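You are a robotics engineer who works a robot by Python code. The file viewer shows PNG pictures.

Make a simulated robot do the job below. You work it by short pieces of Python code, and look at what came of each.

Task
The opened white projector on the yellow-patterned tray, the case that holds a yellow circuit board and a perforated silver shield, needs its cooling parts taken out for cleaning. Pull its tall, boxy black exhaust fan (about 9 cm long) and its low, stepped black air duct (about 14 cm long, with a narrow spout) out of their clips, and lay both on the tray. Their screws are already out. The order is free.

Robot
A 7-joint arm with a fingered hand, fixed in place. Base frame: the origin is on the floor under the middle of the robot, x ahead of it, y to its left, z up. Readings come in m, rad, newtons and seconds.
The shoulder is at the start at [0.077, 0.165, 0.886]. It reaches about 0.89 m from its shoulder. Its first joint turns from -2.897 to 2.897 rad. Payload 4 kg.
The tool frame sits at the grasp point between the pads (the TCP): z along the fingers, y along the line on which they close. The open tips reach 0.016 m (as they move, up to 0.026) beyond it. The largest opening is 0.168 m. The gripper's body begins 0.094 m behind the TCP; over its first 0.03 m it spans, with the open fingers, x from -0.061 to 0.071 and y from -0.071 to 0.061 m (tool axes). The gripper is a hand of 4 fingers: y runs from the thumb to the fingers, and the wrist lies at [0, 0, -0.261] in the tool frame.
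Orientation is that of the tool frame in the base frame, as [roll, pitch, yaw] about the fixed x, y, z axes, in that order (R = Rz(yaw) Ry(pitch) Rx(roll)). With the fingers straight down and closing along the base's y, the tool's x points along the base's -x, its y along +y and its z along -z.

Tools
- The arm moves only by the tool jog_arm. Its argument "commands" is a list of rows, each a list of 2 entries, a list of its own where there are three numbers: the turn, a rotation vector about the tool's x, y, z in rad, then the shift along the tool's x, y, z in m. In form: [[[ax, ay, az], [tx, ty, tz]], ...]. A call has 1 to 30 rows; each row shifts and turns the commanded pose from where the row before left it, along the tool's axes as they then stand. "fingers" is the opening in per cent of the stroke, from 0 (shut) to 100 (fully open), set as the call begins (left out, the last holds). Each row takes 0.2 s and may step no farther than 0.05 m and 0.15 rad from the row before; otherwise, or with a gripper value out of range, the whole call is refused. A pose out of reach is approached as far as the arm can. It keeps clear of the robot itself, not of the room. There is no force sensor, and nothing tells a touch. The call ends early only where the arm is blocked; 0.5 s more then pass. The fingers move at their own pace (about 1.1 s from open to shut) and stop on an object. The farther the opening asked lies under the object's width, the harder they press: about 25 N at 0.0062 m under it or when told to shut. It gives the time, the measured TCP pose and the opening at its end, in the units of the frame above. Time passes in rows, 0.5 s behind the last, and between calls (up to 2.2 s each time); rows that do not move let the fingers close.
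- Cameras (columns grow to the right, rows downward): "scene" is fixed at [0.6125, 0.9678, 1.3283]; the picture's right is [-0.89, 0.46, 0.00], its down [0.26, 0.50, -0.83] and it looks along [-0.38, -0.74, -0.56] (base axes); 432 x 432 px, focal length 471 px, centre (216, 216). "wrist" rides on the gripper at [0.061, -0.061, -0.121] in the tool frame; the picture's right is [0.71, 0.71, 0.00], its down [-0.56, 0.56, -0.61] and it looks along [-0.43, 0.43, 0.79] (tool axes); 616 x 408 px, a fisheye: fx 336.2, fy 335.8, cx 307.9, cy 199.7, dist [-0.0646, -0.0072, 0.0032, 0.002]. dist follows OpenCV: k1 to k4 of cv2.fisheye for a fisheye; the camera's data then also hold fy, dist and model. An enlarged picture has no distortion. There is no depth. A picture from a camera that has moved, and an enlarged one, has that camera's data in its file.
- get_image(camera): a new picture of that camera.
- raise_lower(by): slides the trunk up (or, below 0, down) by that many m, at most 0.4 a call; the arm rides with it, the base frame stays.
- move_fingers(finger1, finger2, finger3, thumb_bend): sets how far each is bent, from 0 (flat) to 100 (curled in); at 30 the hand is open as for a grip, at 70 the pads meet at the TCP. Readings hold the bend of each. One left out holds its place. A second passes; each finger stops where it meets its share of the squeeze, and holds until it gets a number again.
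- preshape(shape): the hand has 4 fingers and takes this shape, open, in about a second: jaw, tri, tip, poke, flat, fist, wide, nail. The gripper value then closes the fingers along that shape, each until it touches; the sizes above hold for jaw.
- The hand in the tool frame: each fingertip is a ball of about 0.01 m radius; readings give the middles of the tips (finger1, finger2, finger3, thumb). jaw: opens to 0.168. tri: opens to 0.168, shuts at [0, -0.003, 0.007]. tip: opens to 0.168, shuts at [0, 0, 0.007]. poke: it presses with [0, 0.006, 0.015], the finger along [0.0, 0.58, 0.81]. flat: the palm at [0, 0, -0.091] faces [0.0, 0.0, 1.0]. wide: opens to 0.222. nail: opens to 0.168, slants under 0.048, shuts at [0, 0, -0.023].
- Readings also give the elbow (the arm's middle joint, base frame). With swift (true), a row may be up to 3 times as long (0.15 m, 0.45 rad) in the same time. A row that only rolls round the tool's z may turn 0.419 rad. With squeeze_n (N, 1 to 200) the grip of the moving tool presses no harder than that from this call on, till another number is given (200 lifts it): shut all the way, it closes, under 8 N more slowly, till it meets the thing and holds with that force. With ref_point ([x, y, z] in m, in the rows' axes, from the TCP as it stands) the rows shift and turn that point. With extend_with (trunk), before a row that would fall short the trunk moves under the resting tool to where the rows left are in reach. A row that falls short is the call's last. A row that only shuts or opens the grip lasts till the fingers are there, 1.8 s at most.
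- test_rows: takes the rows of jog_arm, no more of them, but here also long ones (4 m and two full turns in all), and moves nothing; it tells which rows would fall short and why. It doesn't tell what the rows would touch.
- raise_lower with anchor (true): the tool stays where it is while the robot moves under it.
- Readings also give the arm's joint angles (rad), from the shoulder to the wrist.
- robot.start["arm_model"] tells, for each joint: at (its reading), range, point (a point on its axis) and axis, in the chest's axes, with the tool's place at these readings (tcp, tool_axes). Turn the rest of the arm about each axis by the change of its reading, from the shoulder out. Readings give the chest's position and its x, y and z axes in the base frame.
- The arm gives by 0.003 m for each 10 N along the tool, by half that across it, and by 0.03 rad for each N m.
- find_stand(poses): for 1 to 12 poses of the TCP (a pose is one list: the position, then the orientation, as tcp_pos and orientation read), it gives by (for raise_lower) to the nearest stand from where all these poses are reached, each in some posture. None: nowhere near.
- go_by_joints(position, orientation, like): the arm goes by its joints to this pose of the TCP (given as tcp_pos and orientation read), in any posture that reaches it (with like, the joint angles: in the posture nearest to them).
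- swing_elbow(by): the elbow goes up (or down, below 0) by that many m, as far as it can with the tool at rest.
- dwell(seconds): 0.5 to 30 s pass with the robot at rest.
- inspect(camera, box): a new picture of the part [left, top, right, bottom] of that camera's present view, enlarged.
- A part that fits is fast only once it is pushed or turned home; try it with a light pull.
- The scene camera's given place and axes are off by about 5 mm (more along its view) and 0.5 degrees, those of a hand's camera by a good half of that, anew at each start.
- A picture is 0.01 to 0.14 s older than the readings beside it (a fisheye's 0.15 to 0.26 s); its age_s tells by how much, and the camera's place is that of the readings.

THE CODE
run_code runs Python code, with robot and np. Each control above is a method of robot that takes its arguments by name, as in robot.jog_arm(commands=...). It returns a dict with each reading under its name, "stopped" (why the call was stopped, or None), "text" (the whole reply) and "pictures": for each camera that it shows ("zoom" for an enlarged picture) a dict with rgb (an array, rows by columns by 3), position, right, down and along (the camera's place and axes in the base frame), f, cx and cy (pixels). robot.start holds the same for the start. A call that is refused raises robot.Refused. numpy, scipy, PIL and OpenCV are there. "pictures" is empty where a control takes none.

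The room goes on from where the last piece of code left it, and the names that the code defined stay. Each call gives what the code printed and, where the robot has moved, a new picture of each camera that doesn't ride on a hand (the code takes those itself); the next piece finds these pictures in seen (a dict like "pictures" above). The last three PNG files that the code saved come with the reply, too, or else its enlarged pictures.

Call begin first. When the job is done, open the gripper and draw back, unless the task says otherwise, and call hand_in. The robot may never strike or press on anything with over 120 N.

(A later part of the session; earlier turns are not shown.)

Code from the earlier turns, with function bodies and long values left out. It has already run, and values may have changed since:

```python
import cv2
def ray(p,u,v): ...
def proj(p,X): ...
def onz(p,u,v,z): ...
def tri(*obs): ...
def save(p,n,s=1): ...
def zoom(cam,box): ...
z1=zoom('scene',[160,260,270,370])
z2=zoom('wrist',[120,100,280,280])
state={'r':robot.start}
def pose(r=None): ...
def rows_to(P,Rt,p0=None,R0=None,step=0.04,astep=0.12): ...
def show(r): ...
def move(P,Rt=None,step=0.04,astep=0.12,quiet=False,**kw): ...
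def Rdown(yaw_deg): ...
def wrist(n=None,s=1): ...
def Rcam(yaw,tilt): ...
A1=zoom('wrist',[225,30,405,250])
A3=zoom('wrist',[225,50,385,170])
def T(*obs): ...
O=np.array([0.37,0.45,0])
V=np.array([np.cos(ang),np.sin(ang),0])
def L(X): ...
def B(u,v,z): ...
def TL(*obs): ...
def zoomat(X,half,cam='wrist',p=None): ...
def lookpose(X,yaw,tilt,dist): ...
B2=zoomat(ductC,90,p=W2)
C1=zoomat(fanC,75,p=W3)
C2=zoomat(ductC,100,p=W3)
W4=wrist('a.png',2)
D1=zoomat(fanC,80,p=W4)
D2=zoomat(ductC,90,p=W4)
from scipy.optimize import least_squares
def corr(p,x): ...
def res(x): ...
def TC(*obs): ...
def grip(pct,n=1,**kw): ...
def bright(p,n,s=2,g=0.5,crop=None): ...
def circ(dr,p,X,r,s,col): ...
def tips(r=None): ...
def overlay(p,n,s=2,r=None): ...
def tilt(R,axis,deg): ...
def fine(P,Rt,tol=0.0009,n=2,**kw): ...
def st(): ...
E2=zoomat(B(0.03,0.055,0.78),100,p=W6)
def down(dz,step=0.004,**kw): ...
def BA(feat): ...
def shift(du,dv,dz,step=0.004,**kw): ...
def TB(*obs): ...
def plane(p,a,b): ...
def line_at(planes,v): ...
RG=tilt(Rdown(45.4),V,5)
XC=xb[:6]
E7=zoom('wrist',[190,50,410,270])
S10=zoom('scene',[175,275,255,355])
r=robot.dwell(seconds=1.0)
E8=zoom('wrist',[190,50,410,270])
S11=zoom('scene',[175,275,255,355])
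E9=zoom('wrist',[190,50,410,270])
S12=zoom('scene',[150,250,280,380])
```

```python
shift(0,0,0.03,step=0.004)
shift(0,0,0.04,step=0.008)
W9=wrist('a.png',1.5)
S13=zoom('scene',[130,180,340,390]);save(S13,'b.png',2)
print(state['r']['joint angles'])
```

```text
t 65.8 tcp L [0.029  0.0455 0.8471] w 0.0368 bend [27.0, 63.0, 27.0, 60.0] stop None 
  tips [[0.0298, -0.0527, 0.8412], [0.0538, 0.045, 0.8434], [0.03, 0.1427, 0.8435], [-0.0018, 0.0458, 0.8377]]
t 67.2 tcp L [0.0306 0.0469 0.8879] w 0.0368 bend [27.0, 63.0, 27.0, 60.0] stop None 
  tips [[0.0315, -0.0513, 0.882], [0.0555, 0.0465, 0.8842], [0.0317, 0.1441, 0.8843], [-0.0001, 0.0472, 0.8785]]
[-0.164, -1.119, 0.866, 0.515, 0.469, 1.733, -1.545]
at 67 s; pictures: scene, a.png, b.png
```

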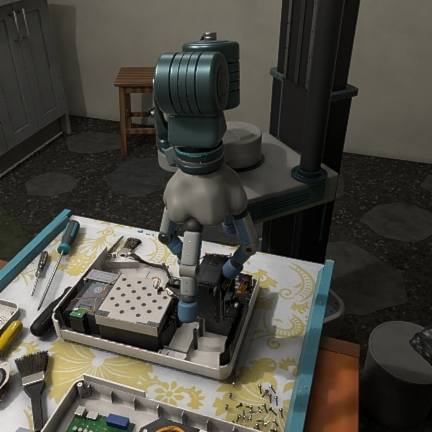

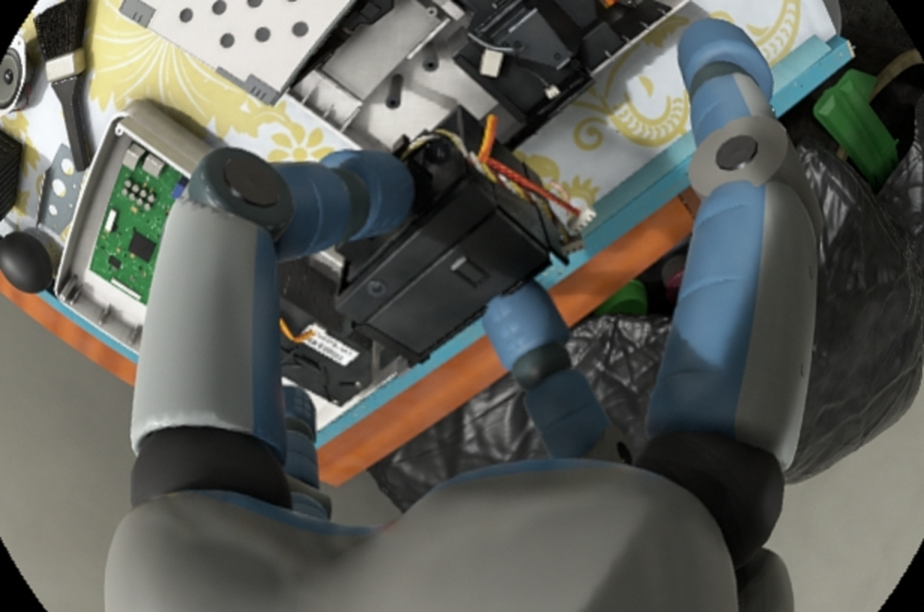

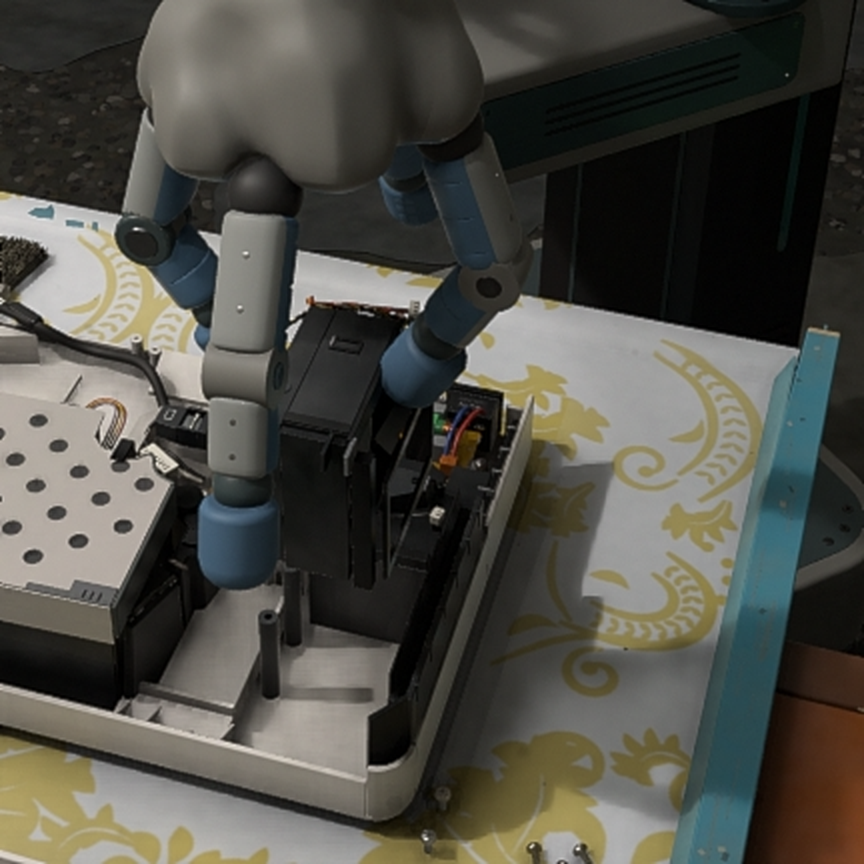

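```python
def TX(*obs):
    X,e=T(*[(corr(p,XC),a,b) for p,a,b in obs]);return L(X),e
print('speck1',TX((A1,1198,604),(W4,540,100),(z2,939,521)))
print('speck2',TX((A1,1102,927),(C1,1131,255)))
print('speck3',TX((C1,313,718),(E2,959,953)))
# scene camera correction from known features
kn=[((422,440),[0.0327,0.0437,0.7806]),((307,518),[0.0173,0.0686,0.7791]),((557,289),[0.0432,-0.0192,0.7675]),((281,267),[-0.0249,-0.0314,0.7428]),((88,162),[-0.0828,-0.059,0.7346]),((187,238),[-0.0522,-0.0439,0.7325]),((411,160),[-0.009,-0.0789,0.7386]),((229,75),[-0.0669,-0.1107,0.7234]),((299,71),[-0.049,-0.1127,0.7274])]
s=least_squares(lambda x:np.r_[np.concatenate([proj(corr(z1,x),B(*X))-np.array(uv)/2 for uv,X in kn]),x[:3]/0.005,x[3:]/0.009],np.zeros(6));XS=s.x;print(XS.round(4),np.abs(s.fun).max())
def onv(p,a,b,v):
    o,d=ray(p,a/2,b/2);return L(o+d*((v+O@V)-o@V)/(d@V))
S13c=corr(S13,XS);S12c=corr(S12,XS)
print(onv(S13c,348,435,0.088),onv(S13c,350,577,0.088),onv(S13c,373,588,0.088))
print(onv(S12c,423,470,0.086),onv(S12c,423,676,0.086),onv(S12c,458,692,0.086))
for uv in [(797,350),(690,850),(535,300),(20,197),(520,530)]: print(uv,L(onz(S13c,uv[0]/2,uv[1]/2,0.699)))
PF=B(0.121,-0.148,0.888)
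print(robot.test_rows(commands=rows_to(PF,RG)+rows_to(PF-[0,0,0.115],RG,PF,RG))['text'])
```

```text
speck1 (array([ 0.136 , -0.0181,  0.7016]), [0.0005, 0.0009, 0.0005])
speck2 (array([0.1194, 0.0588, 0.7002]), [0.0002, 0.0002])
speck3 (array([-0.0053,  0.1676,  0.7002]), [0.0002, 0.0002])
[ 0.0001  0.0019 -0.0008 -0.0052 -0.0033 -0.006 ] 0.7363546996749051
[0.0482 0.088  0.8882] [0.049  0.088  0.8216] [0.0575 0.088  0.8189]
[0.0463 0.086  0.8177] [0.0463 0.086  0.75  ] [0.0547 0.086  0.7476]
(797, 350) [ 0.1813 -0.2342  0.699 ]
(690, 850) [0.1778 0.0704 0.699 ]
(535, 300) [ 0.0476 -0.2332  0.699 ]
(20, 197) [-0.2449 -0.235   0.699 ]
(520, 530) [ 0.0783 -0.0716  0.699 ]
every row is in reach
fingertips at the last pose, as now bent (base frame): [[0.11, 0.358, 0.769], [0.162, 0.444, 0.769], [0.248, 0.497, 0.768], [0.201, 0.406, 0.764]]
at 67 s; pictures: scene
```

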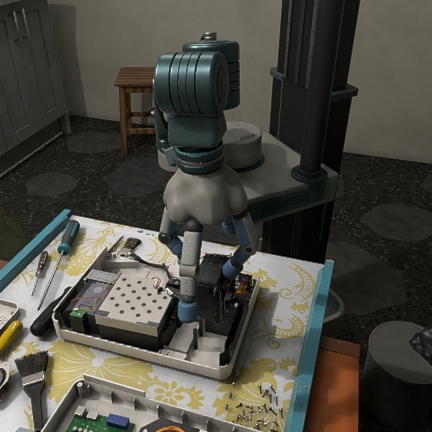

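```python
move(PF,RG,step=0.012);st();print(state['r']['joint angles'],state['r']['chest position'])
move(B(0.122,-0.148,0.83),RG,step=0.01,quiet=True);st()
move(B(0.122,-0.148,0.786),RG,step=0.006,quiet=True);st()
W10=wrist('a.png',1.5)
S14=zoom('scene',[230,200,350,320]);save(S14,'b.png',2)
print(state['r']['joint angles'])
```

```text
t 71.3 pos [0.1796, 0.4296, 0.8881] ori [3.05, -0.008, -2.349] w 0.0368 bend [27.0, 63.0, 27.0, 60.0] stopped None
t 71.3 tcp L [ 0.1212 -0.1482  0.8881] w 0.0368 bend [27.0, 63.0, 27.0, 60.0] stop None 
  tips [[0.1223, -0.2465, 0.8837], [0.1461, -0.1486, 0.8846], [0.1222, -0.0511, 0.8831], [0.0906, -0.1481, 0.8786]]
[0.33, -2.059, 0.768, 0.679, 0.824, 1.651, -1.454] [-0.0005, 0.0001, 0.9158]
t 72.8 tcp L [ 0.1181 -0.15    0.8283] w 0.0368 bend [27.0, 63.0, 27.0, 60.0] stop None 
  tips [[0.119, -0.2482, 0.8229], [0.1429, -0.1504, 0.8245], [0.119, -0.0528, 0.8243], [0.0873, -0.1497, 0.819]]
t 74.9 tcp L [ 0.1226 -0.147   0.7879] w 0.0368 bend [27.0, 63.0, 27.0, 60.0] stop None 
  tips [[0.1238, -0.2452, 0.7825], [0.1474, -0.1474, 0.7842], [0.1233, -0.0498, 0.7839], [0.0918, -0.1468, 0.7786]]
[0.599, -2.295, 1.168, 0.298, 0.956, 1.632, -1.618]
at 75 s; pictures: scene, a.png, b.png
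```

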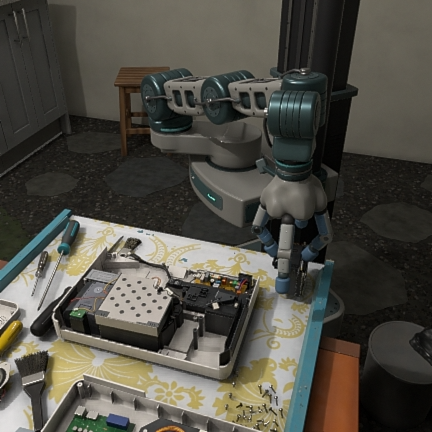

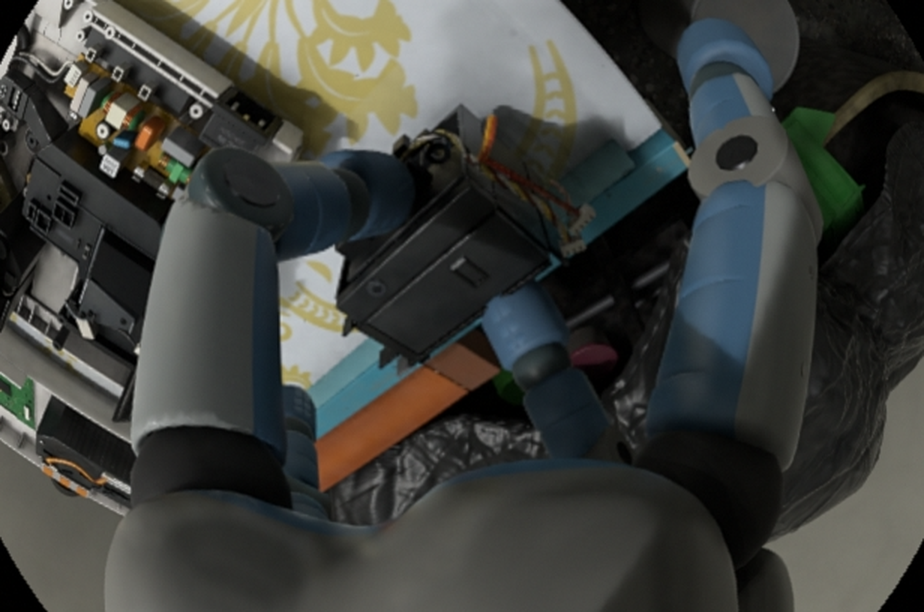

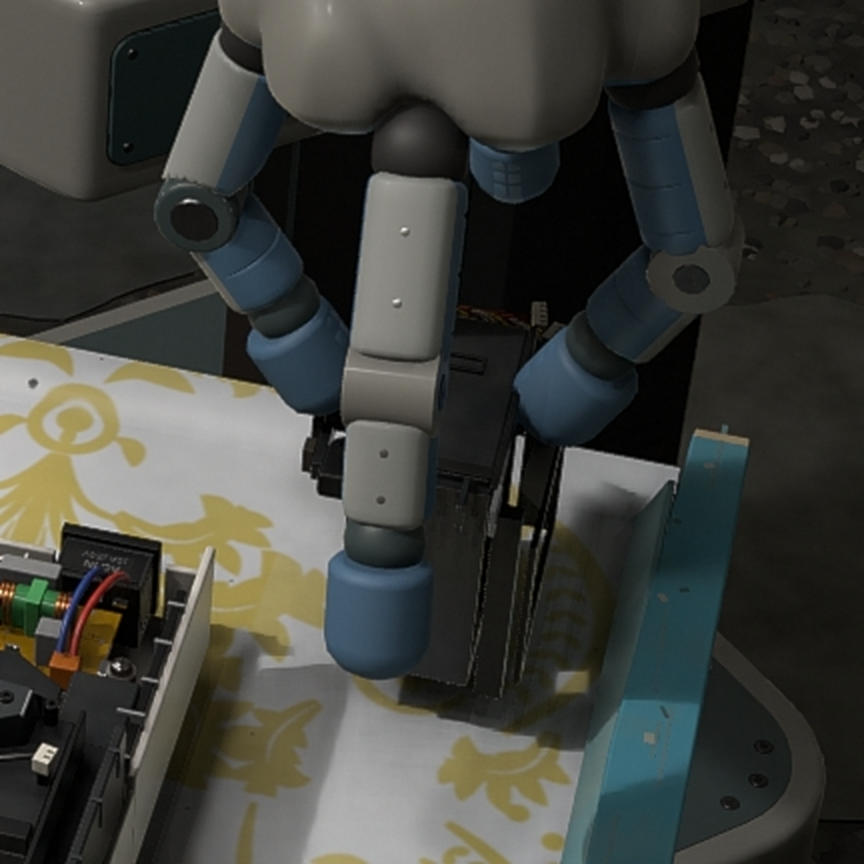

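```python
def gray(p): return cv2.cvtColor(p['rgb'],cv2.COLOR_RGB2GRAY).astype(np.float32)
def track(p0,p1,pts,h=30,s=25):
    out=[];g0,g1=gray(p0),gray(p1)
    for u,v in pts:
        u,v=int(u/2),int(v/2)
        t=g0[v-h:v+h,u-h:u+h];im=g1[v-h-s:v+h+s,u-h-s:u+h+s]
        m=cv2.matchTemplate(im,t,cv2.TM_CCOEFF_NORMED);j,i=np.unravel_index(m.argmax(),m.shape);out.append((int(i-s),int(j-s),round(float(m.max()),2)))
    return out
F0=zoom('wrist',[190,50,410,270])
shift(0,0,-0.008)
for i in range(5):
    shift(0,0,-0.002)
    F1=zoom('wrist',[190,50,410,270]);tr=track(F0,F1,[(690,765),(388,820),(1070,580)]);print(tr,state['r']['joint angles'])
    if max(abs(t[0])+abs(t[1]) for t in tr if t[2]>0.6)>=3: break
S15=zoom('scene',[240,230,340,330]);save(S15,'b.png',2);save(F1,'a.png',1.5)
```

```text
t 75.6 tcp L [ 0.1219 -0.146   0.7793] w 0.0368 bend [27.0, 63.0, 27.0, 60.0] stop None 
  tips [[0.1228, -0.2442, 0.7739], [0.1467, -0.1464, 0.7756], [0.1228, -0.0488, 0.7753], [0.0911, -0.1458, 0.77]]
t 76.1 tcp L [ 0.1238 -0.1478  0.7768] w 0.0368 bend [27.0, 63.0, 27.0, 60.0] stop None 
  tips [[0.1247, -0.246, 0.7714], [0.1486, -0.1482, 0.7731], [0.1248, -0.0506, 0.7728], [0.0931, -0.1475, 0.7675]]
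[(0, 0, 1.0), (0, 0, 1.0), (0, 0, 0.87)] [0.604, -2.302, 1.206, 0.26, 0.962, 1.632, -1.625]
t 76.8 tcp L [ 0.1237 -0.1474  0.7763] w 0.0368 bend [27.0, 63.0, 27.0, 60.0] stop None 
  tips [[0.1246, -0.2456, 0.7709], [0.1485, -0.1478, 0.7726], [0.1247, -0.0502, 0.7723], [0.093, -0.1472, 0.767]]
[(0, 0, 1.0), (0, 0, 0.99), (0, 0, 0.86)] [0.614, -2.309, 1.215, 0.255, 0.965, 1.632, -1.628]
t 77.4 tcp L [ 0.1225 -0.1478  0.7741] w 0.0368 bend [27.0, 63.0, 27.0, 60.0] stop None 
  tips [[0.1234, -0.246, 0.7687], [0.1473, -0.1482, 0.7704], [0.1235, -0.0506, 0.7701], [0.0918, -0.1475, 0.7648]]
[(0, 0, 1.0), (0, 0, 0.99), (0, 0, 0.85)] [0.616, -2.311, 1.22, 0.248, 0.965, 1.632, -1.632]
t 77.8 tcp L [ 0.1237 -0.146   0.7733] w 0.0368 bend [27.0, 63.0, 27.0, 60.0] stop None 
  tips [[0.1246, -0.2442, 0.7679], [0.1485, -0.1464, 0.7696], [0.1247, -0.0488, 0.7693], [0.093, -0.1458, 0.764]]
[(0, 0, 1.0), (0, 0, 0.99), (0, 0, 0.84)] [0.616, -2.311, 1.227, 0.243, 0.965, 1.632, -1.632]
t 78.4 tcp L [ 0.124  -0.146   0.7707] w 0.0368 bend [27.0, 63.0, 27.0, 60.0] stop None 
  tips [[0.1249, -0.2442, 0.7653], [0.1488, -0.1464, 0.767], [0.125, -0.0488, 0.7667], [0.0933, -0.1457, 0.7614]]
[(0, 0, 1.0), (0, 0, 0.99), (0, 0, 0.85)] [0.618, -2.313, 1.236, 0.234, 0.967, 1.632, -1.634]
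at 78 s; pictures: scene, b.png, a.png
```

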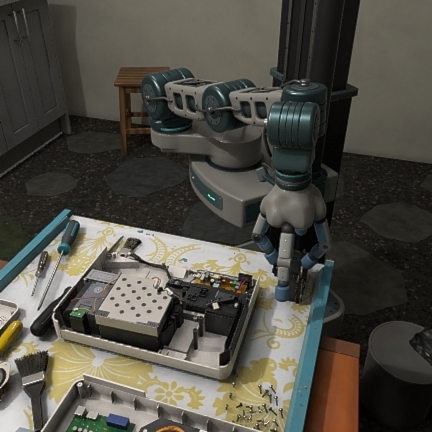

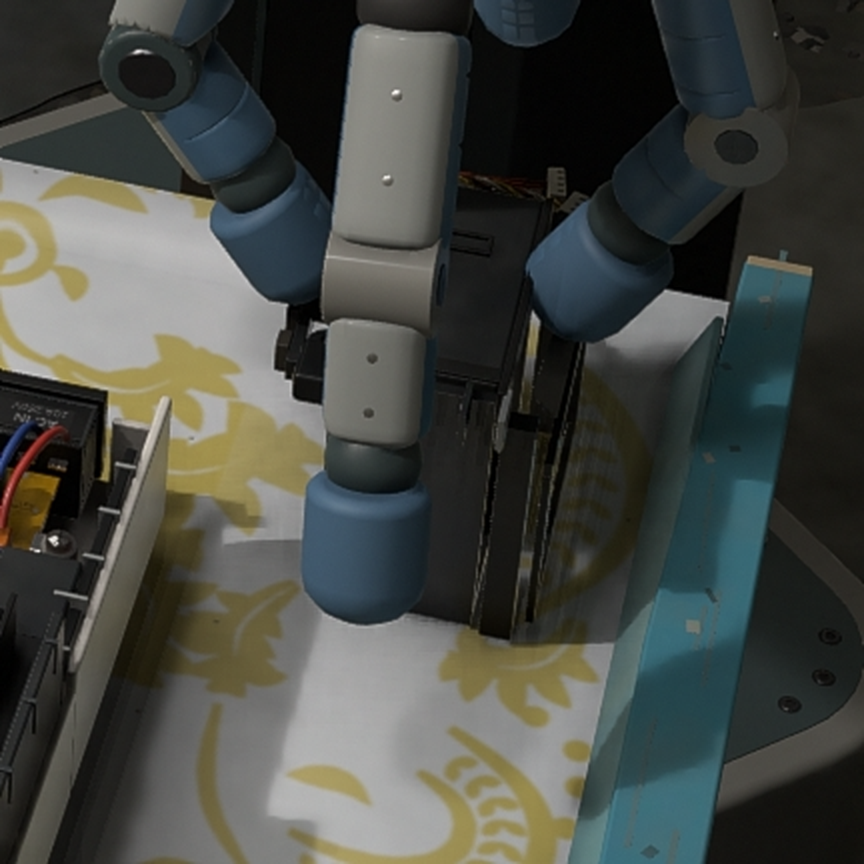

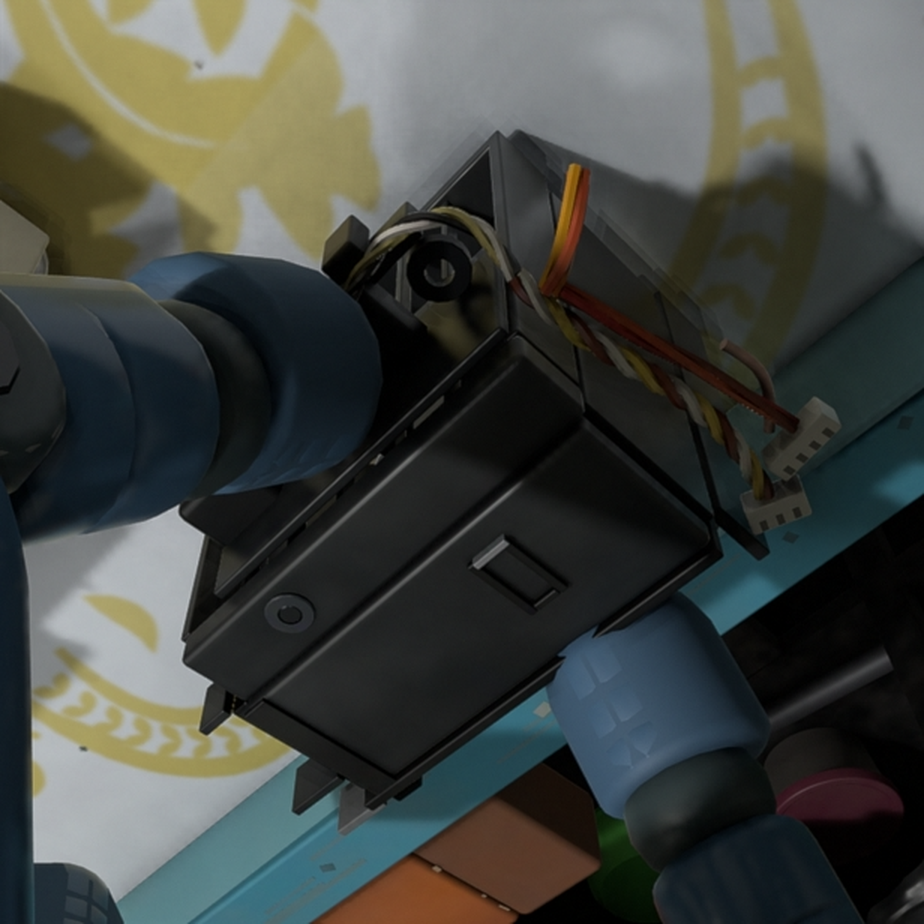

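```python
Fp=F1
for i in range(2):
    shift(0,0,-0.0015)
    F1=zoom('wrist',[190,50,410,270]);tr=track(F0,F1,[(690,765),(388,820),(1070,580)]);print(tr,'bg',track(Fp,F1,[(265,120),(170,860)],h=25,s=20),state['r']['joint angles']);Fp=F1
    if max(abs(t[0])+abs(t[1]) for t in tr if t[2]>0.6)>=2: break
S15=zoom('scene',[260,265,320,325]);save(S15,'b.png',2)
```

```text
t 79.0 tcp L [ 0.1234 -0.1475  0.7709] w 0.0368 bend [27.0, 63.0, 27.0, 60.0] stop None 
  tips [[0.1243, -0.2457, 0.7654], [0.1482, -0.1479, 0.7672], [0.1243, -0.0503, 0.7669], [0.0926, -0.1472, 0.7616]]
[(0, 0, 0.99), (0, 0, 0.98), (0, -1, 0.85)] bg [(-1, 1, 0.99), (0, 4, 0.99)] [0.618, -2.313, 1.239, 0.229, 0.969, 1.632, -1.634]
t 79.4 tcp L [ 0.1239 -0.1467  0.7681] w 0.0371 bend [27.0, 63.0, 27.0, 60.0] stop None 
  tips [[0.1248, -0.2449, 0.7626], [0.1487, -0.1471, 0.7644], [0.1248, -0.0495, 0.7641], [0.0931, -0.1464, 0.7588]]
[(0, 0, 0.98), (0, 0, 0.97), (0, -1, 0.86)] bg [(0, 0, 0.99), (0, 0, 0.99)] [0.618, -2.313, 1.243, 0.227, 0.969, 1.63, -1.634]
at 79 s; pictures: scene, b.png
```

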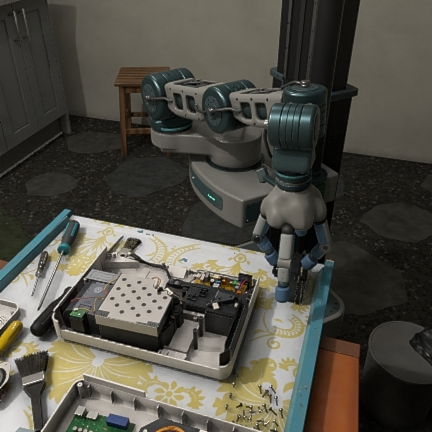

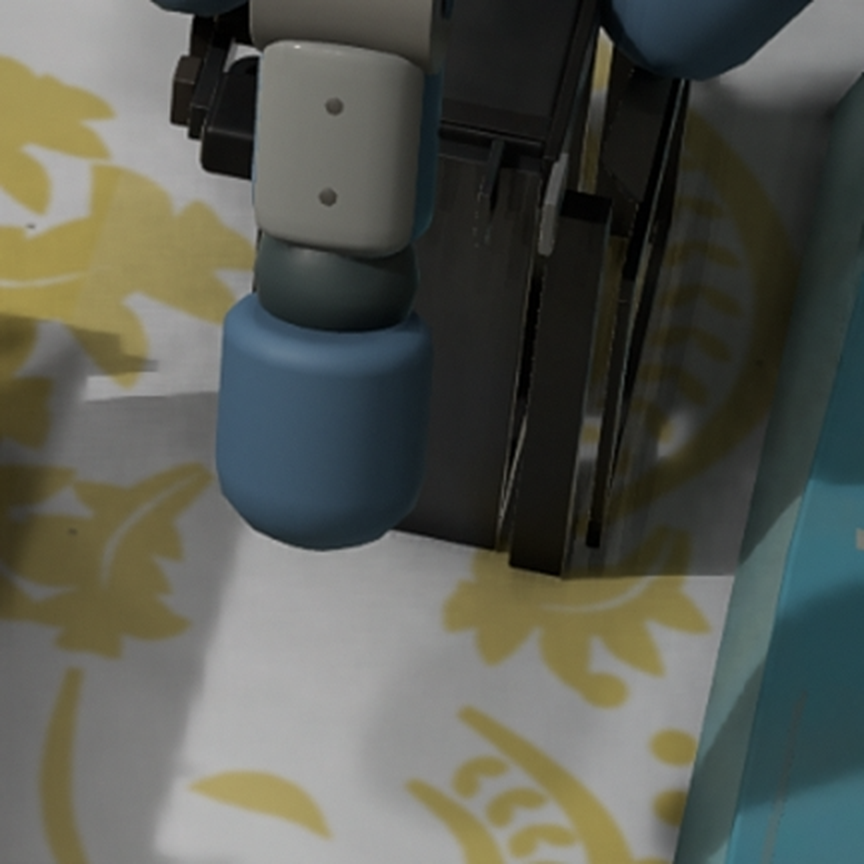

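```python
shift(0,0,0.001)
grip(32,n=4);st()
shift(0,0,0.012,step=0.003)
shift(0,0,0.07,step=0.015)
W11=wrist('a.png',1.5)
S16=zoom('scene',[230,220,350,340]);save(S16,'b.png',2)
```

```text
t 80.0 tcp L [ 0.1234 -0.1472  0.7683] w 0.0371 bend [27.0, 63.0, 27.0, 60.0] stop None 
  tips [[0.1243, -0.2454, 0.7628], [0.1482, -0.1476, 0.7646], [0.1243, -0.05, 0.7643], [0.0926, -0.1469, 0.759]]
grip 32 w 0.0543 [5.0, 57.0, 5.0, 57.0] [[0.1236, -0.0006, -0.0122], [0.0002, 0.0368, 0.0071], [-0.1243, 0.0002, -0.0121], [0.0, -0.0361, 0.0073]]
t 81.5 tcp L [ 0.1234 -0.1474  0.7683] w 0.0543 bend [5.0, 57.0, 5.0, 57.0] stop None 
  tips [[0.1217, -0.271, 0.7802], [0.1607, -0.1477, 0.7643], [0.1228, -0.0231, 0.7806], [0.0881, -0.1474, 0.758]]
t 82.6 tcp L [ 0.1251 -0.146   0.7798] w 0.0543 bend [5.0, 57.0, 5.0, 57.0] stop None 
  tips [[0.1233, -0.2696, 0.7917], [0.1624, -0.1462, 0.7758], [0.1244, -0.0217, 0.7921], [0.0898, -0.1459, 0.7695]]
t 84.1 tcp L [ 0.1259 -0.1473  0.8482] w 0.0543 bend [5.0, 57.0, 5.0, 57.0] stop None 
  tips [[0.1245, -0.271, 0.8599], [0.1632, -0.1475, 0.8443], [0.1248, -0.0231, 0.8606], [0.0906, -0.1474, 0.8378]]
at 84 s; pictures: scene, a.png, b.png
```

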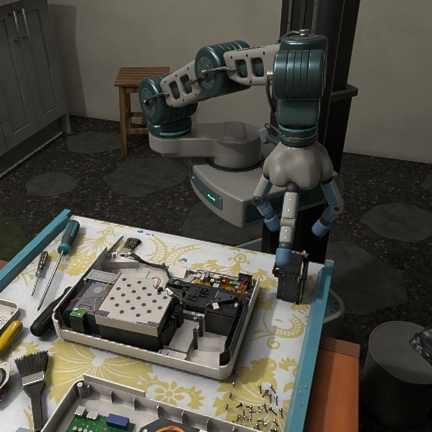

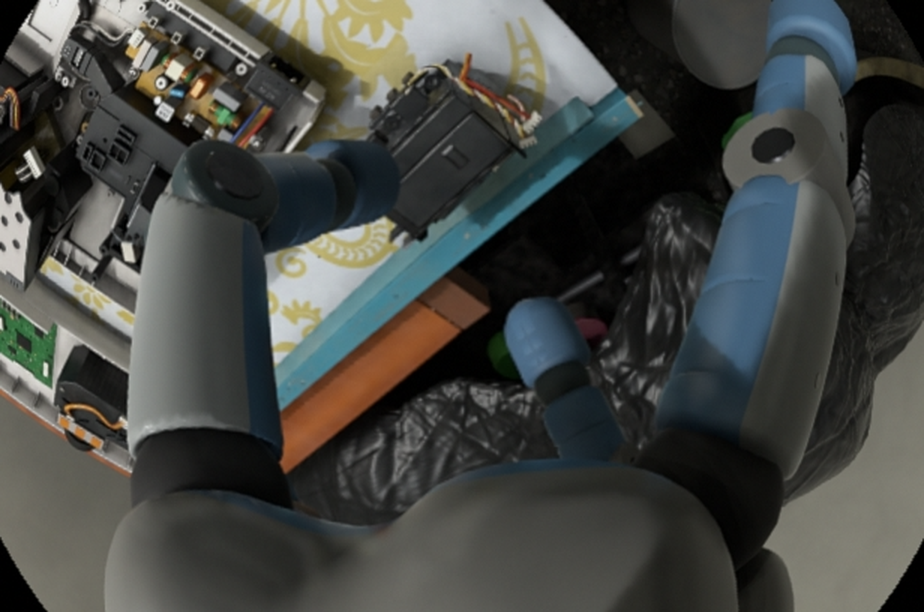

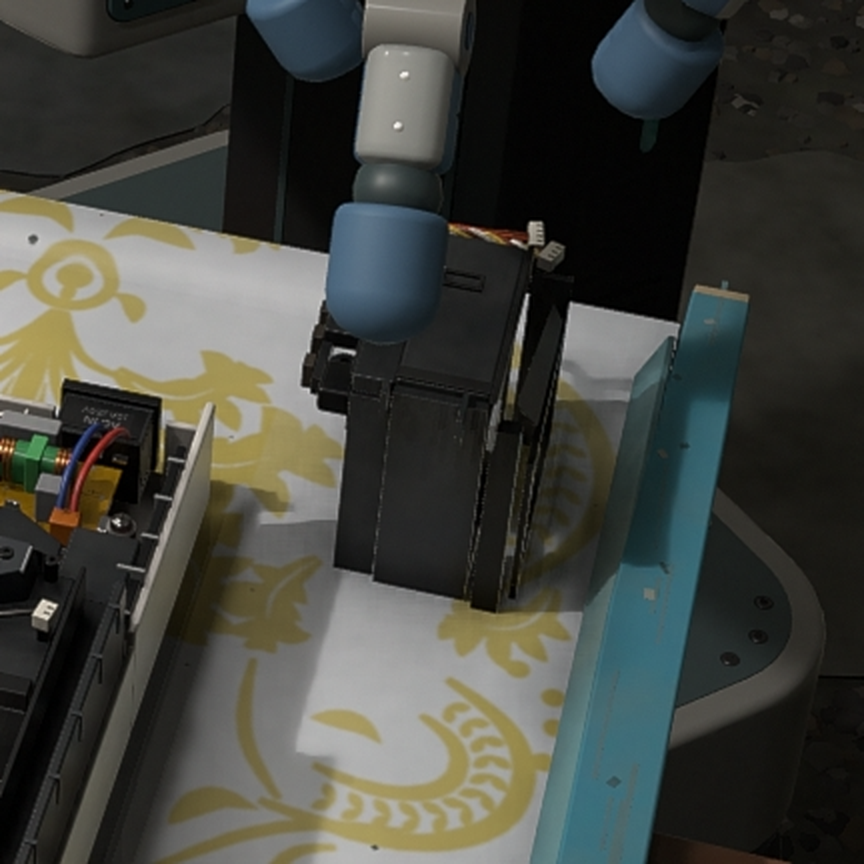

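```python
pts={
'd BL':[(A3,470,497),(B2,660,537),(C2,550,547)],
'd BR':[(A3,952,495),(B2,612,945),(C2,1015,547),(D2,527,275)],
'd R B':[(A3,1036,550),(B2,557,987),(C2,1097,597),(D2,562,207)],
'd FL':[(A3,422,860),(B2,287,490),(C2,515,828),(D2,895,658)],
'd rib L':[(A3,480,880),(B2,265,543),(C2,573,846)],
'd rib R':[(A3,730,877),(C2,795,846)],
'd tip':[(A3,752,945),(C2,815,890)],
'bar sq':[(A3,618,932),(B2,202,630)],
'bar':[(A3,715,912),(B2,225,712)],
'bar2':[(A3,715,948),(B2,188,712)],
'10A':[(A3,714,445),(B2,683,738),(C2,785,490),(D2,508,452)],
'10A L':[(A3,682,411),(C2,755,463),(B2,713,713)],
'scap':[(A3,648,461),(B2,670,655),(C2,721,477)],
'cap':[(A3,635,355),(B2,773,671),(C2,707,411),(D2,449,501)],
'pscrew':[(A3,484,445),(B2,705,497),(C2,557,450),(D2,545,567)],
'pcb':[(A3,517,398),(C2,592,407)],
'pcb2':[(A3,398,398),(C2,473,405),(B2,763,410)],
'fuse':[(A3,855,440),(B2,660,820),(C2,928,460),(D2,492,312)],
'pink BR':[(A3,510,375),(B2,778,555),(C2,577,420)],
'gray BR':[(A3,562,342),(B2,805,620),(C2,632,405)],
'gray BL':[(A3,527,342),(C2,597,405)],
'cream':[(A3,633,302),(C2,703,370),(B2,818,672)],
'opt sq':[(A3,462,1120),(C2,560,1050),(D1,405,912),(D2,1118,695)],
'opt disc':[(A3,380,990),(C2,487,965),(D1,262,970),(D2,995,742)],
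'opt corner':[(A3,505,1045),(C2,605,1000)],
'bay post':[(A3,630,986),(B2,145,639),(C2,708,878)],
'wall rib':[(A3,1160,620),(D2,609,120),(B2,487,1095)],
'AC':[(A3,1012,152),(C2,1105,205),(D2,200,200),(B2,887,925)],
}
for k,o in pts.items(): print(k,*TB(*o))
bright(C2,'a.png',g=0.5);bright(z1,'b.png',g=0.5)
```

```text
d BL [-0.0327 -0.0595  0.7416] [0.0004, 0.0002, 0.0005]
d BR [ 0.0365 -0.0591  0.7436] [0.0006, 0.0016, 0.0012, 0.0011]
d R B [ 0.0481 -0.0516  0.743 ] [0.0, 0.0005, 0.0004, 0.0001]
d FL [-0.0414 -0.0086  0.7424] [0.0001, 0.0002, 0.0003, 0.0003]
d rib L [-0.0328 -0.0055  0.7427] [0.0002, 0.0006, 0.0007]
d rib R [ 0.004  -0.0059  0.7443] [0.0001, 0.0001]
d tip [0.0074 0.0042 0.7432] [0.0001, 0.0001]
bar sq [-0.0125  0.0032  0.7312] [0.0001, 0.0001]
bar [2.400e-03 3.000e-04 7.305e-01] [0.0001, 0.0001]
bar2 [0.0024 0.0059 0.7304] [0.0001, 0.0001]
10A [ 0.002  -0.0671  0.7396] [0.0004, 0.0001, 0.0002, 0.0003]
10A L [-0.0023 -0.0712  0.7392] [0.0002, 0.0001, 0.0002]
scap [-0.0073 -0.0654  0.7316] [0.0001, 0.0001, 0.0001]
cap [-0.009  -0.0789  0.7385] [0.0001, 0.0001, 0.0001, 0.0001]
pscrew [-0.0317 -0.0683  0.7286] [0.0003, 0.0003, 0.0001, 0.0003]
pcb [-0.0263 -0.0747  0.7276] [0.0001, 0.0001]
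pcb2 [-0.044  -0.0748  0.7266] [0.0002, 0.0002, 0.0001]
fuse [ 0.0231 -0.0679  0.7318] [0.0002, 0.0003, 0.0002, 0.0002]
pink BR [-0.0273 -0.0769  0.7371] [0.0004, 0.0002, 0.0003]
gray BR [-0.0194 -0.0809  0.7412] [0.0005, 0.0004, 0.0002]
gray BL [-0.0243 -0.0806  0.7401] [0.0001, 0.0001]
cream [-0.0093 -0.0855  0.7395] [0.0004, 0.0001, 0.0004]
opt sq [-0.0358  0.028   0.7565] [0.0001, 0.0001, 0.0002, 0.0003]
opt disc [-0.0465  0.0084  0.7568] [0.0006, 0.0003, 0.0004, 0.0002]
opt corner [-0.0284  0.0172  0.7558] [0.0007, 0.0007]
bay post [-0.0108  0.0117  0.7306] [0.0001, 0.0001, 0.0001]
wall rib [ 0.0653 -0.0415  0.7493] [0.0003, 0.0002, 0.0003]
AC [ 0.0444 -0.1062  0.7336] [0.0002, 0.0005, 0.0003, 0.0006]
at 84 s; pictures: a.png, b.png
```

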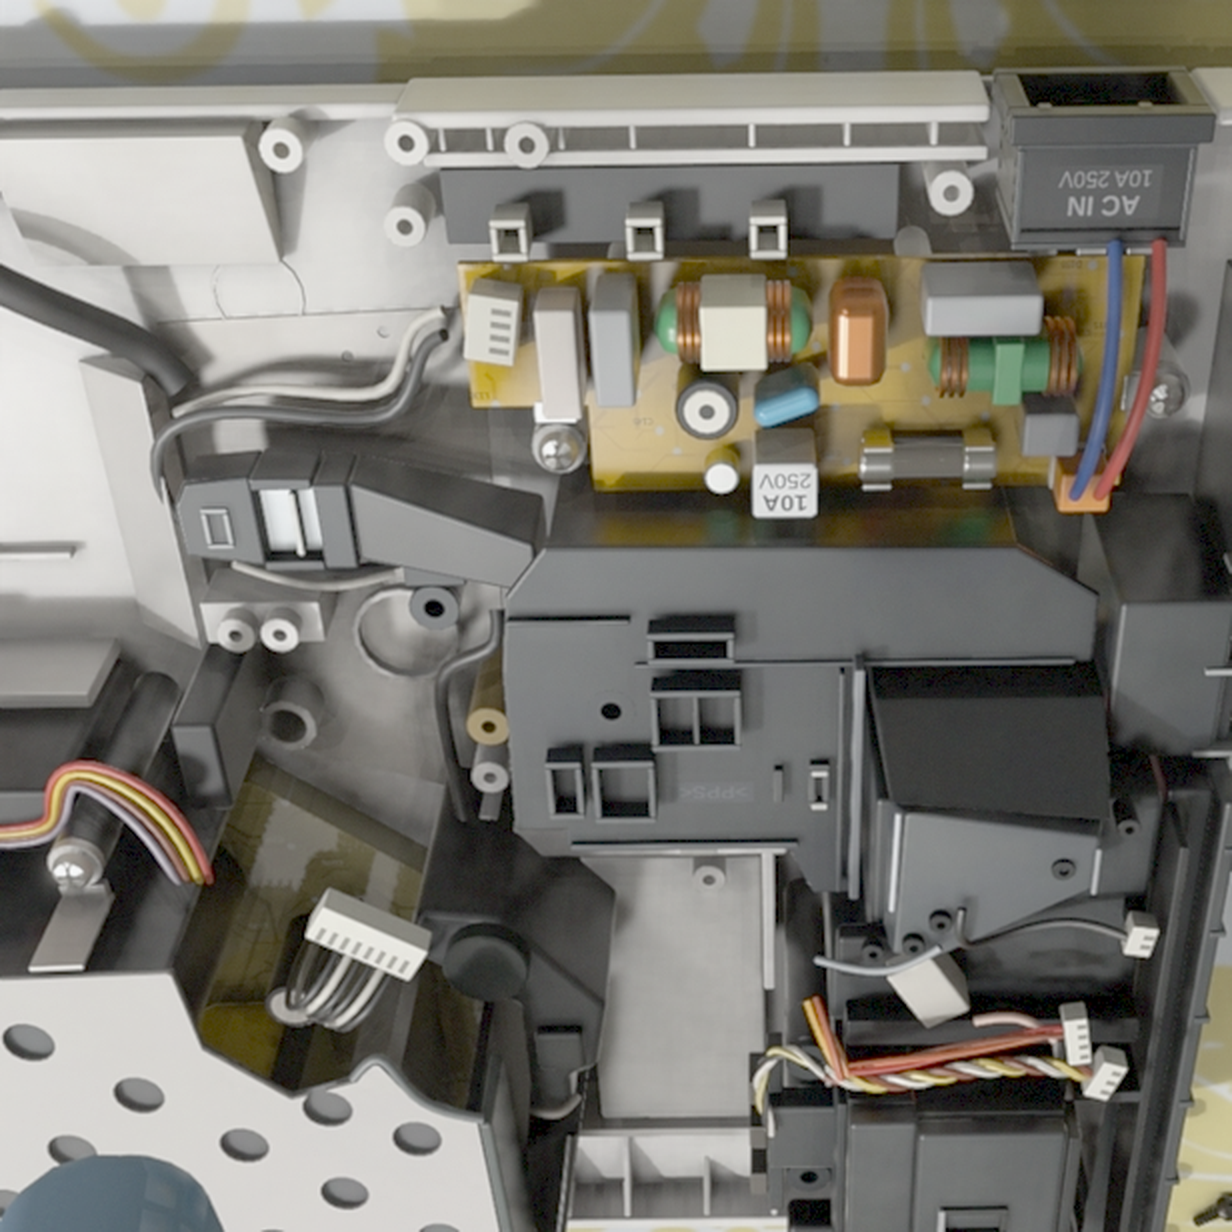

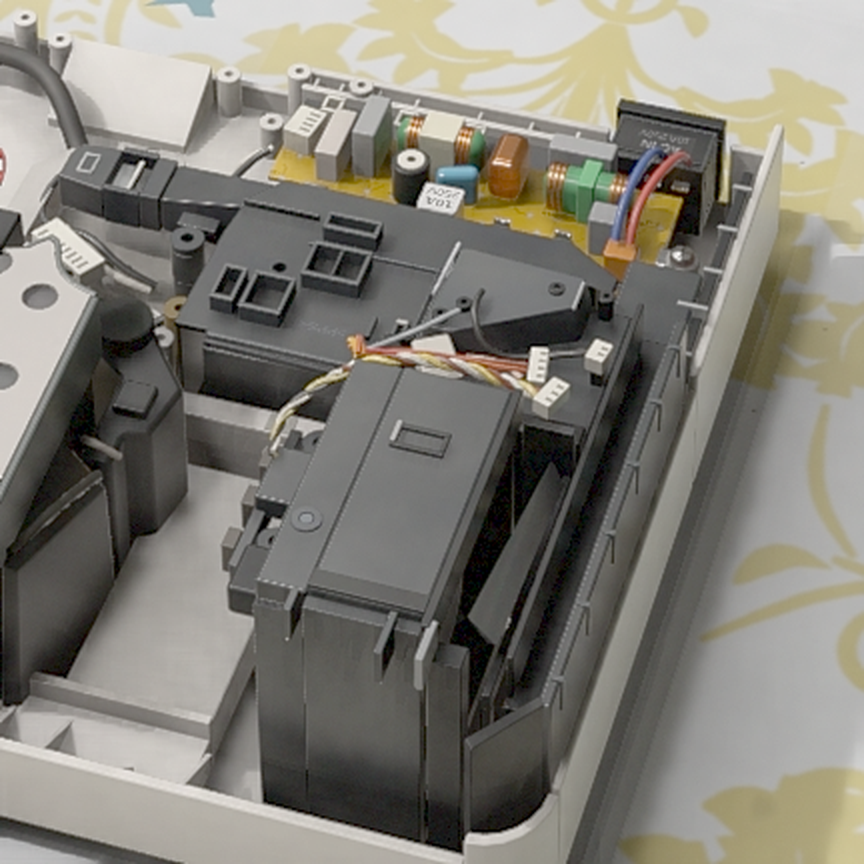

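```python
shift(0,0,0.02,step=0.02)
RD=tilt(Rdown(-40.3),V,-6)
Pd=B(-0.016,-0.032,0.87)
print(robot.test_rows(commands=rows_to(Pd,RD)+rows_to(Pd-[0,0,0.125],RD,Pd,RD))['text'])
move(Pd,RD,step=0.025,quiet=True);st();print(state['r']['joint angles'])
def mf(**k):
    r=robot.move_fingers(**k);state['r']=r;st();print('  tool',r['fingertips']);return r
mf(finger1=0,finger3=0,finger2=56,thumb_bend=56)
```

```text
t 84.7 tcp L [ 0.1231 -0.1456  0.8686] w 0.0543 bend [5.0, 57.0, 5.0, 57.0] stop None 
  tips [[0.1216, -0.2692, 0.8803], [0.1604, -0.1457, 0.8646], [0.1222, -0.0213, 0.881], [0.0878, -0.1456, 0.8583]]
every row is in reach
fingertips at the last pose, as now bent (base frame): [[0.262, 0.496, 0.745], [0.381, 0.443, 0.738], [0.45, 0.337, 0.769], [0.334, 0.388, 0.738]]
t 87.8 tcp L [-0.0153 -0.0339  0.8715] w 0.0543 bend [5.0, 57.0, 5.0, 57.0] stop None 
  tips [[0.1085, -0.0432, 0.8714], [-0.0132, 0.0028, 0.8642], [-0.1375, -0.025, 0.8958], [-0.0186, -0.0699, 0.8644]]
[-0.183, -1.278, 0.572, 1.089, 1.204, 1.487, -0.602]
t 89.0 tcp L [-0.0156 -0.0338  0.8715] w 0.1178 bend [4.0, 56.0, 0.0, 56.0] stop None 
  tips [[0.1102, -0.0431, 0.8729], [-0.0133, 0.0046, 0.8648], [-0.1413, -0.0241, 0.8997], [-0.0202, -0.0728, 0.8643]]
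  tool [[0.1254, -0.0001, -0.014], [0.0001, 0.0385, 0.0066], [-0.1283, 0.0003, -0.0155], [-0.001, -0.0392, 0.0075]]
at 89 s; pictures: scene
```

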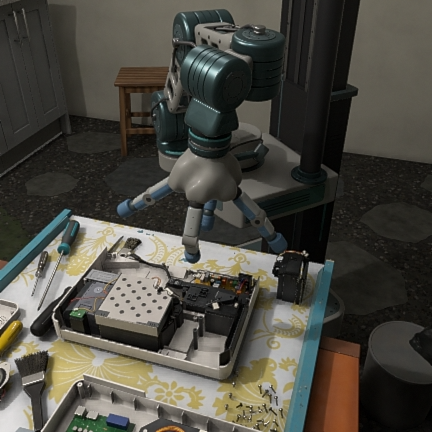

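```python
move(B(-0.016,-0.0315,0.80),RD,step=0.02,quiet=True)
fine(B(-0.016,-0.0315,0.772),RD,step=0.01);print(state['r']['joint angles'])
W12=wrist('a.png',2)
G1=zoom('wrist',[170,30,430,290]);overlay(G1,'b.png')
S17=zoom('scene',[140,240,260,360]);save(S17,'c.png',2)
```

```text
t 92.6 tcp L [-0.0165 -0.0326  0.7718] w 0.115 bend [6.0, 56.0, 0.0, 56.0] stop None 
  tips [[0.107, -0.042, 0.7711], [-0.0144, 0.0058, 0.765], [-0.1428, -0.0239, 0.8014], [-0.0211, -0.0716, 0.7647]]
[0.244, -1.714, 1.033, 0.632, 1.206, 1.484, -0.597]
at 93 s; pictures: scene, a.png, b.png, c.png
```

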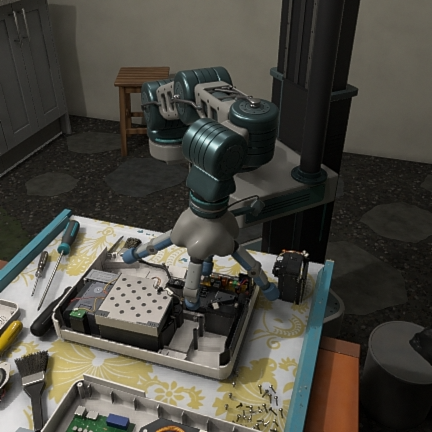

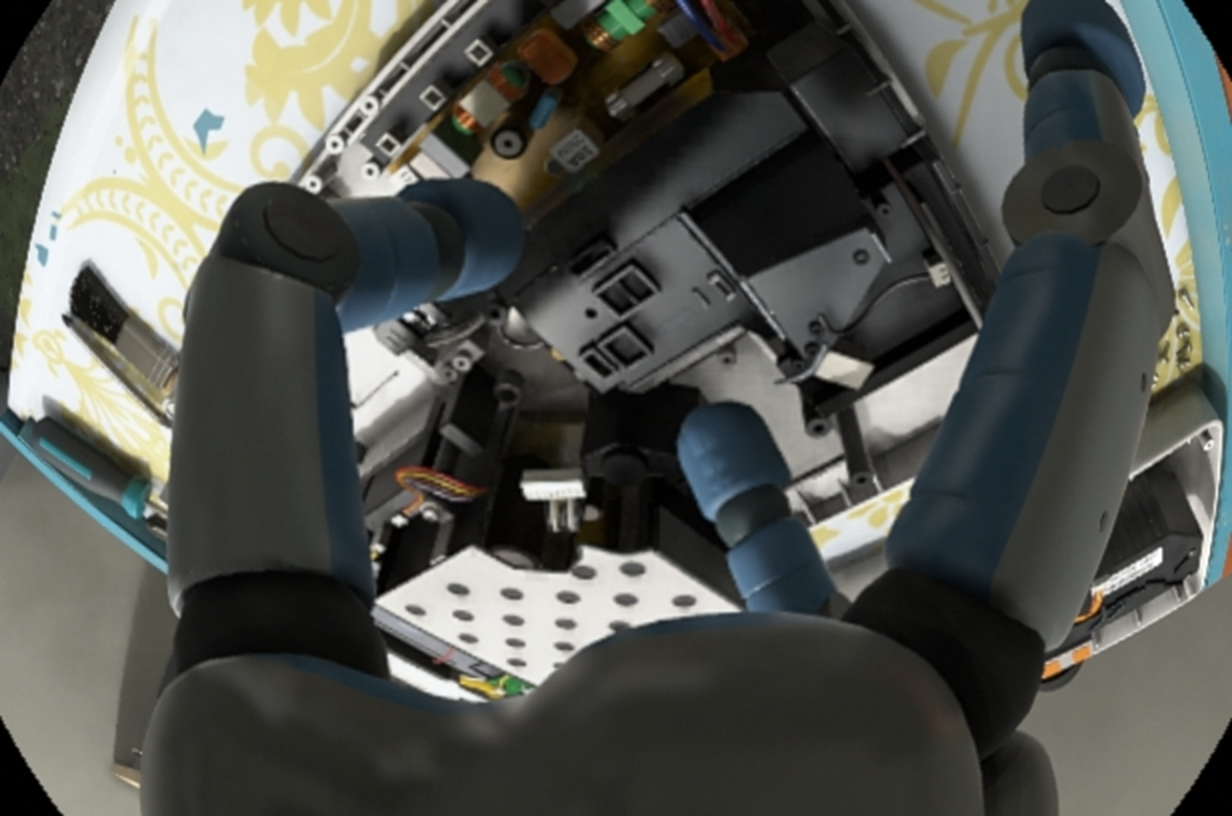

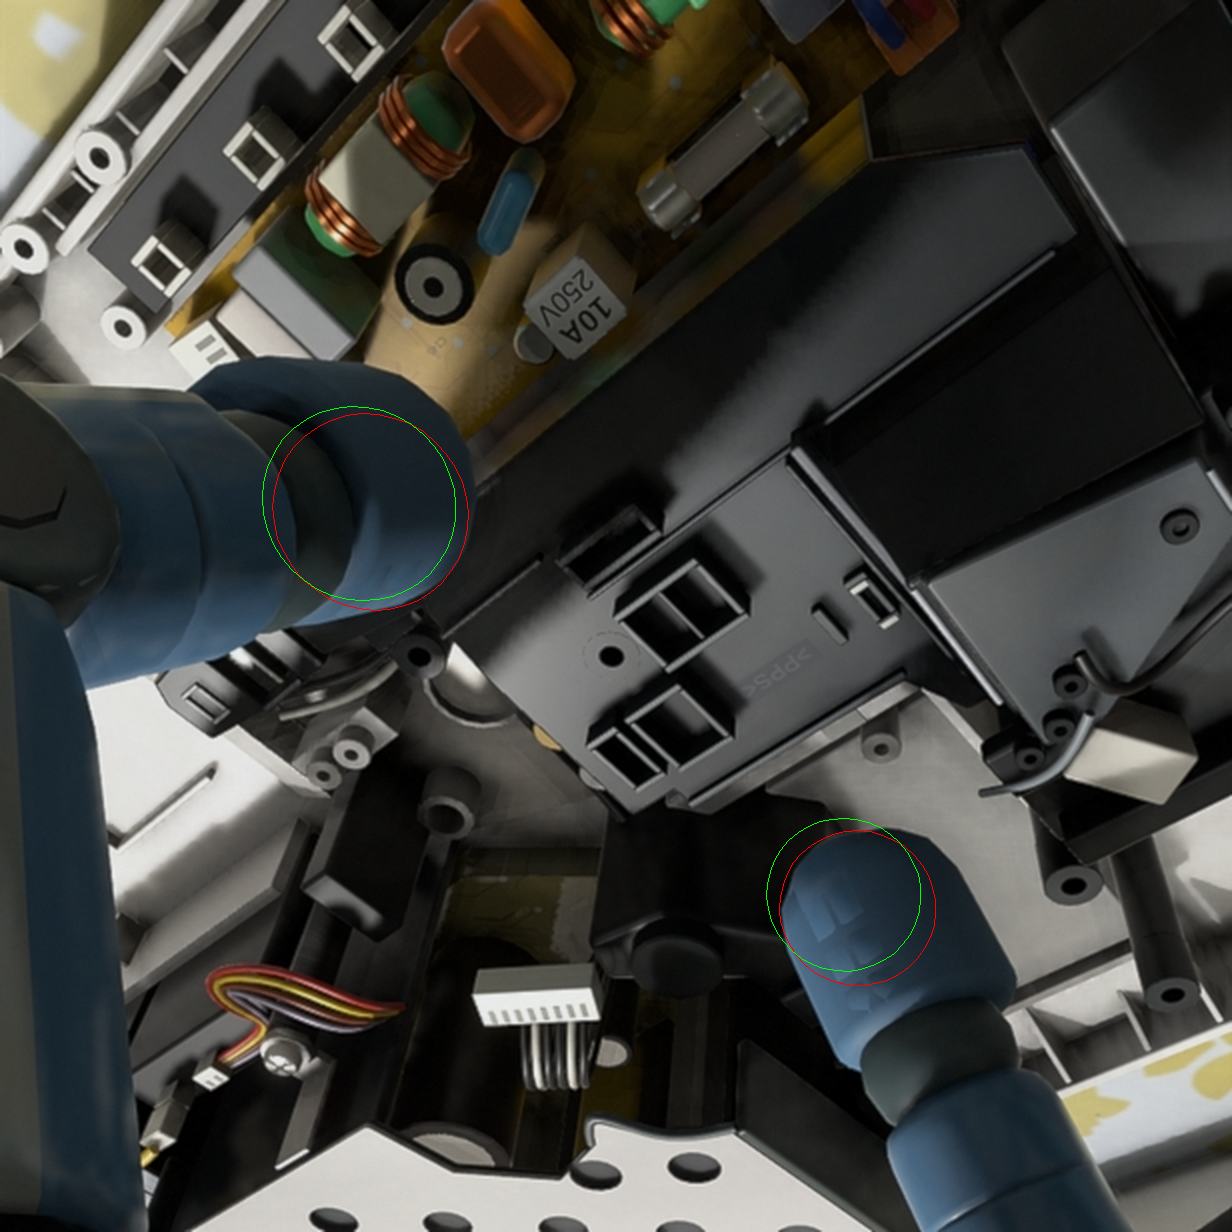

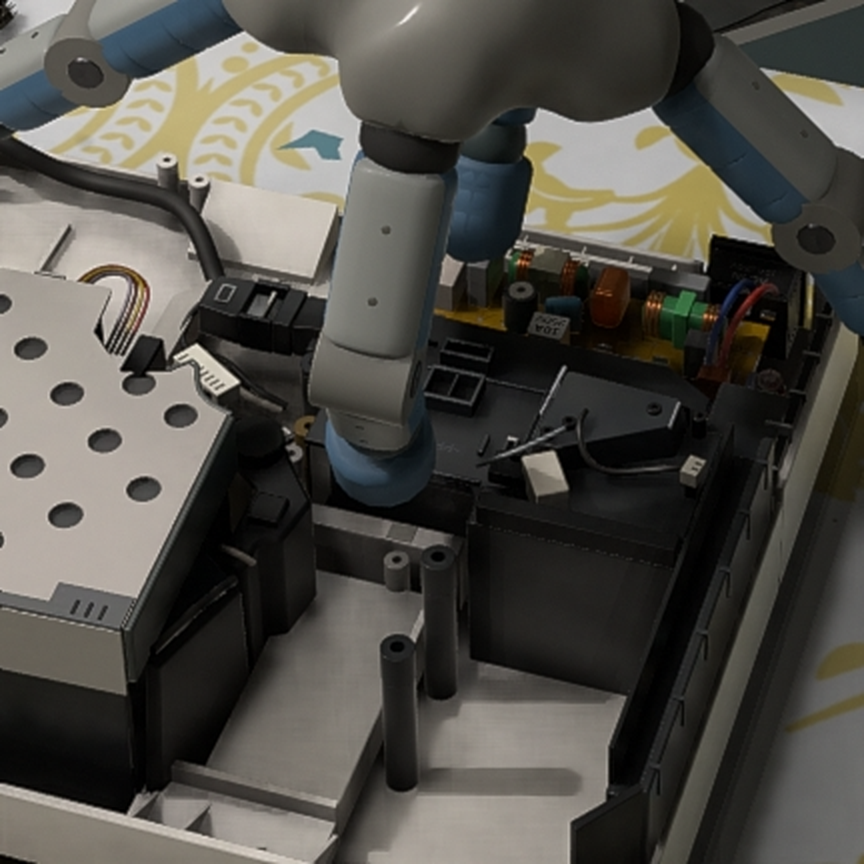

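```python
G1c=corr(G1,XC)
for uv,X in [((611,656),[-0.0249,-0.0314,0.7428]),((433,287),[-0.009,-0.0789,0.7386]),((100,158),[-0.0328,-0.1123,0.7276]),((420,656),[-0.0522,-0.0439,0.7325]),((1179,525),[0.0432,-0.0192,0.7675])]:
    print(L(onz(G1c,uv[0]/2,uv[1]/2,X[2]))-X)
print('back edge',L(onz(G1c,480/2,490/2,0.7428)),L(onz(G1c,872/2,160/2,0.7428)))
print('front edge',L(onz(G1c,690/2,805/2,0.7428)),L(onz(G1c,898/2,675/2,0.7428)))
shift(0.0005,0.001,-0.014,step=0.005)
shift(0,0,-0.004)
shift(0,0,-0.003)
G2=zoom('wrist',[190,50,410,270]);overlay(G2,'a.png')
```

```text
[-0.0002  0.0004  0.    ]
[-0.0002 -0.0002  0.    ]
[-0.0004 -0.0006  0.    ]
[-0.0005  0.0003  0.    ]
[0.0006 0.0007 0.    ]
back edge [-0.0212 -0.0591  0.7428] [ 0.0369 -0.0594  0.7428]
front edge [-0.0338 -0.0042  0.7428] [ 0.0031 -0.0049  0.7428]
t 93.6 tcp L [-0.0158 -0.0304  0.7579] w 0.115 bend [6.0, 56.0, 0.0, 56.0] stop None 
  tips [[0.1077, -0.04, 0.7571], [-0.0137, 0.0079, 0.751], [-0.1421, -0.0216, 0.7876], [-0.0204, -0.0695, 0.7508]]
t 94.2 tcp L [-0.0163 -0.0304  0.7543] w 0.115 bend [6.0, 56.0, 0.0, 56.0] stop None 
  tips [[0.1072, -0.0399, 0.7538], [-0.0141, 0.008, 0.7475], [-0.1427, -0.0216, 0.7838], [-0.0209, -0.0694, 0.7472]]
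t 94.7 tcp L [-0.0168 -0.0305  0.751 ] w 0.115 bend [6.0, 56.0, 0.0, 56.0] stop None 
  tips [[0.1067, -0.04, 0.7505], [-0.0146, 0.008, 0.7442], [-0.1432, -0.0216, 0.7805], [-0.0214, -0.0695, 0.7439]]
at 95 s; pictures: scene, a.png
```

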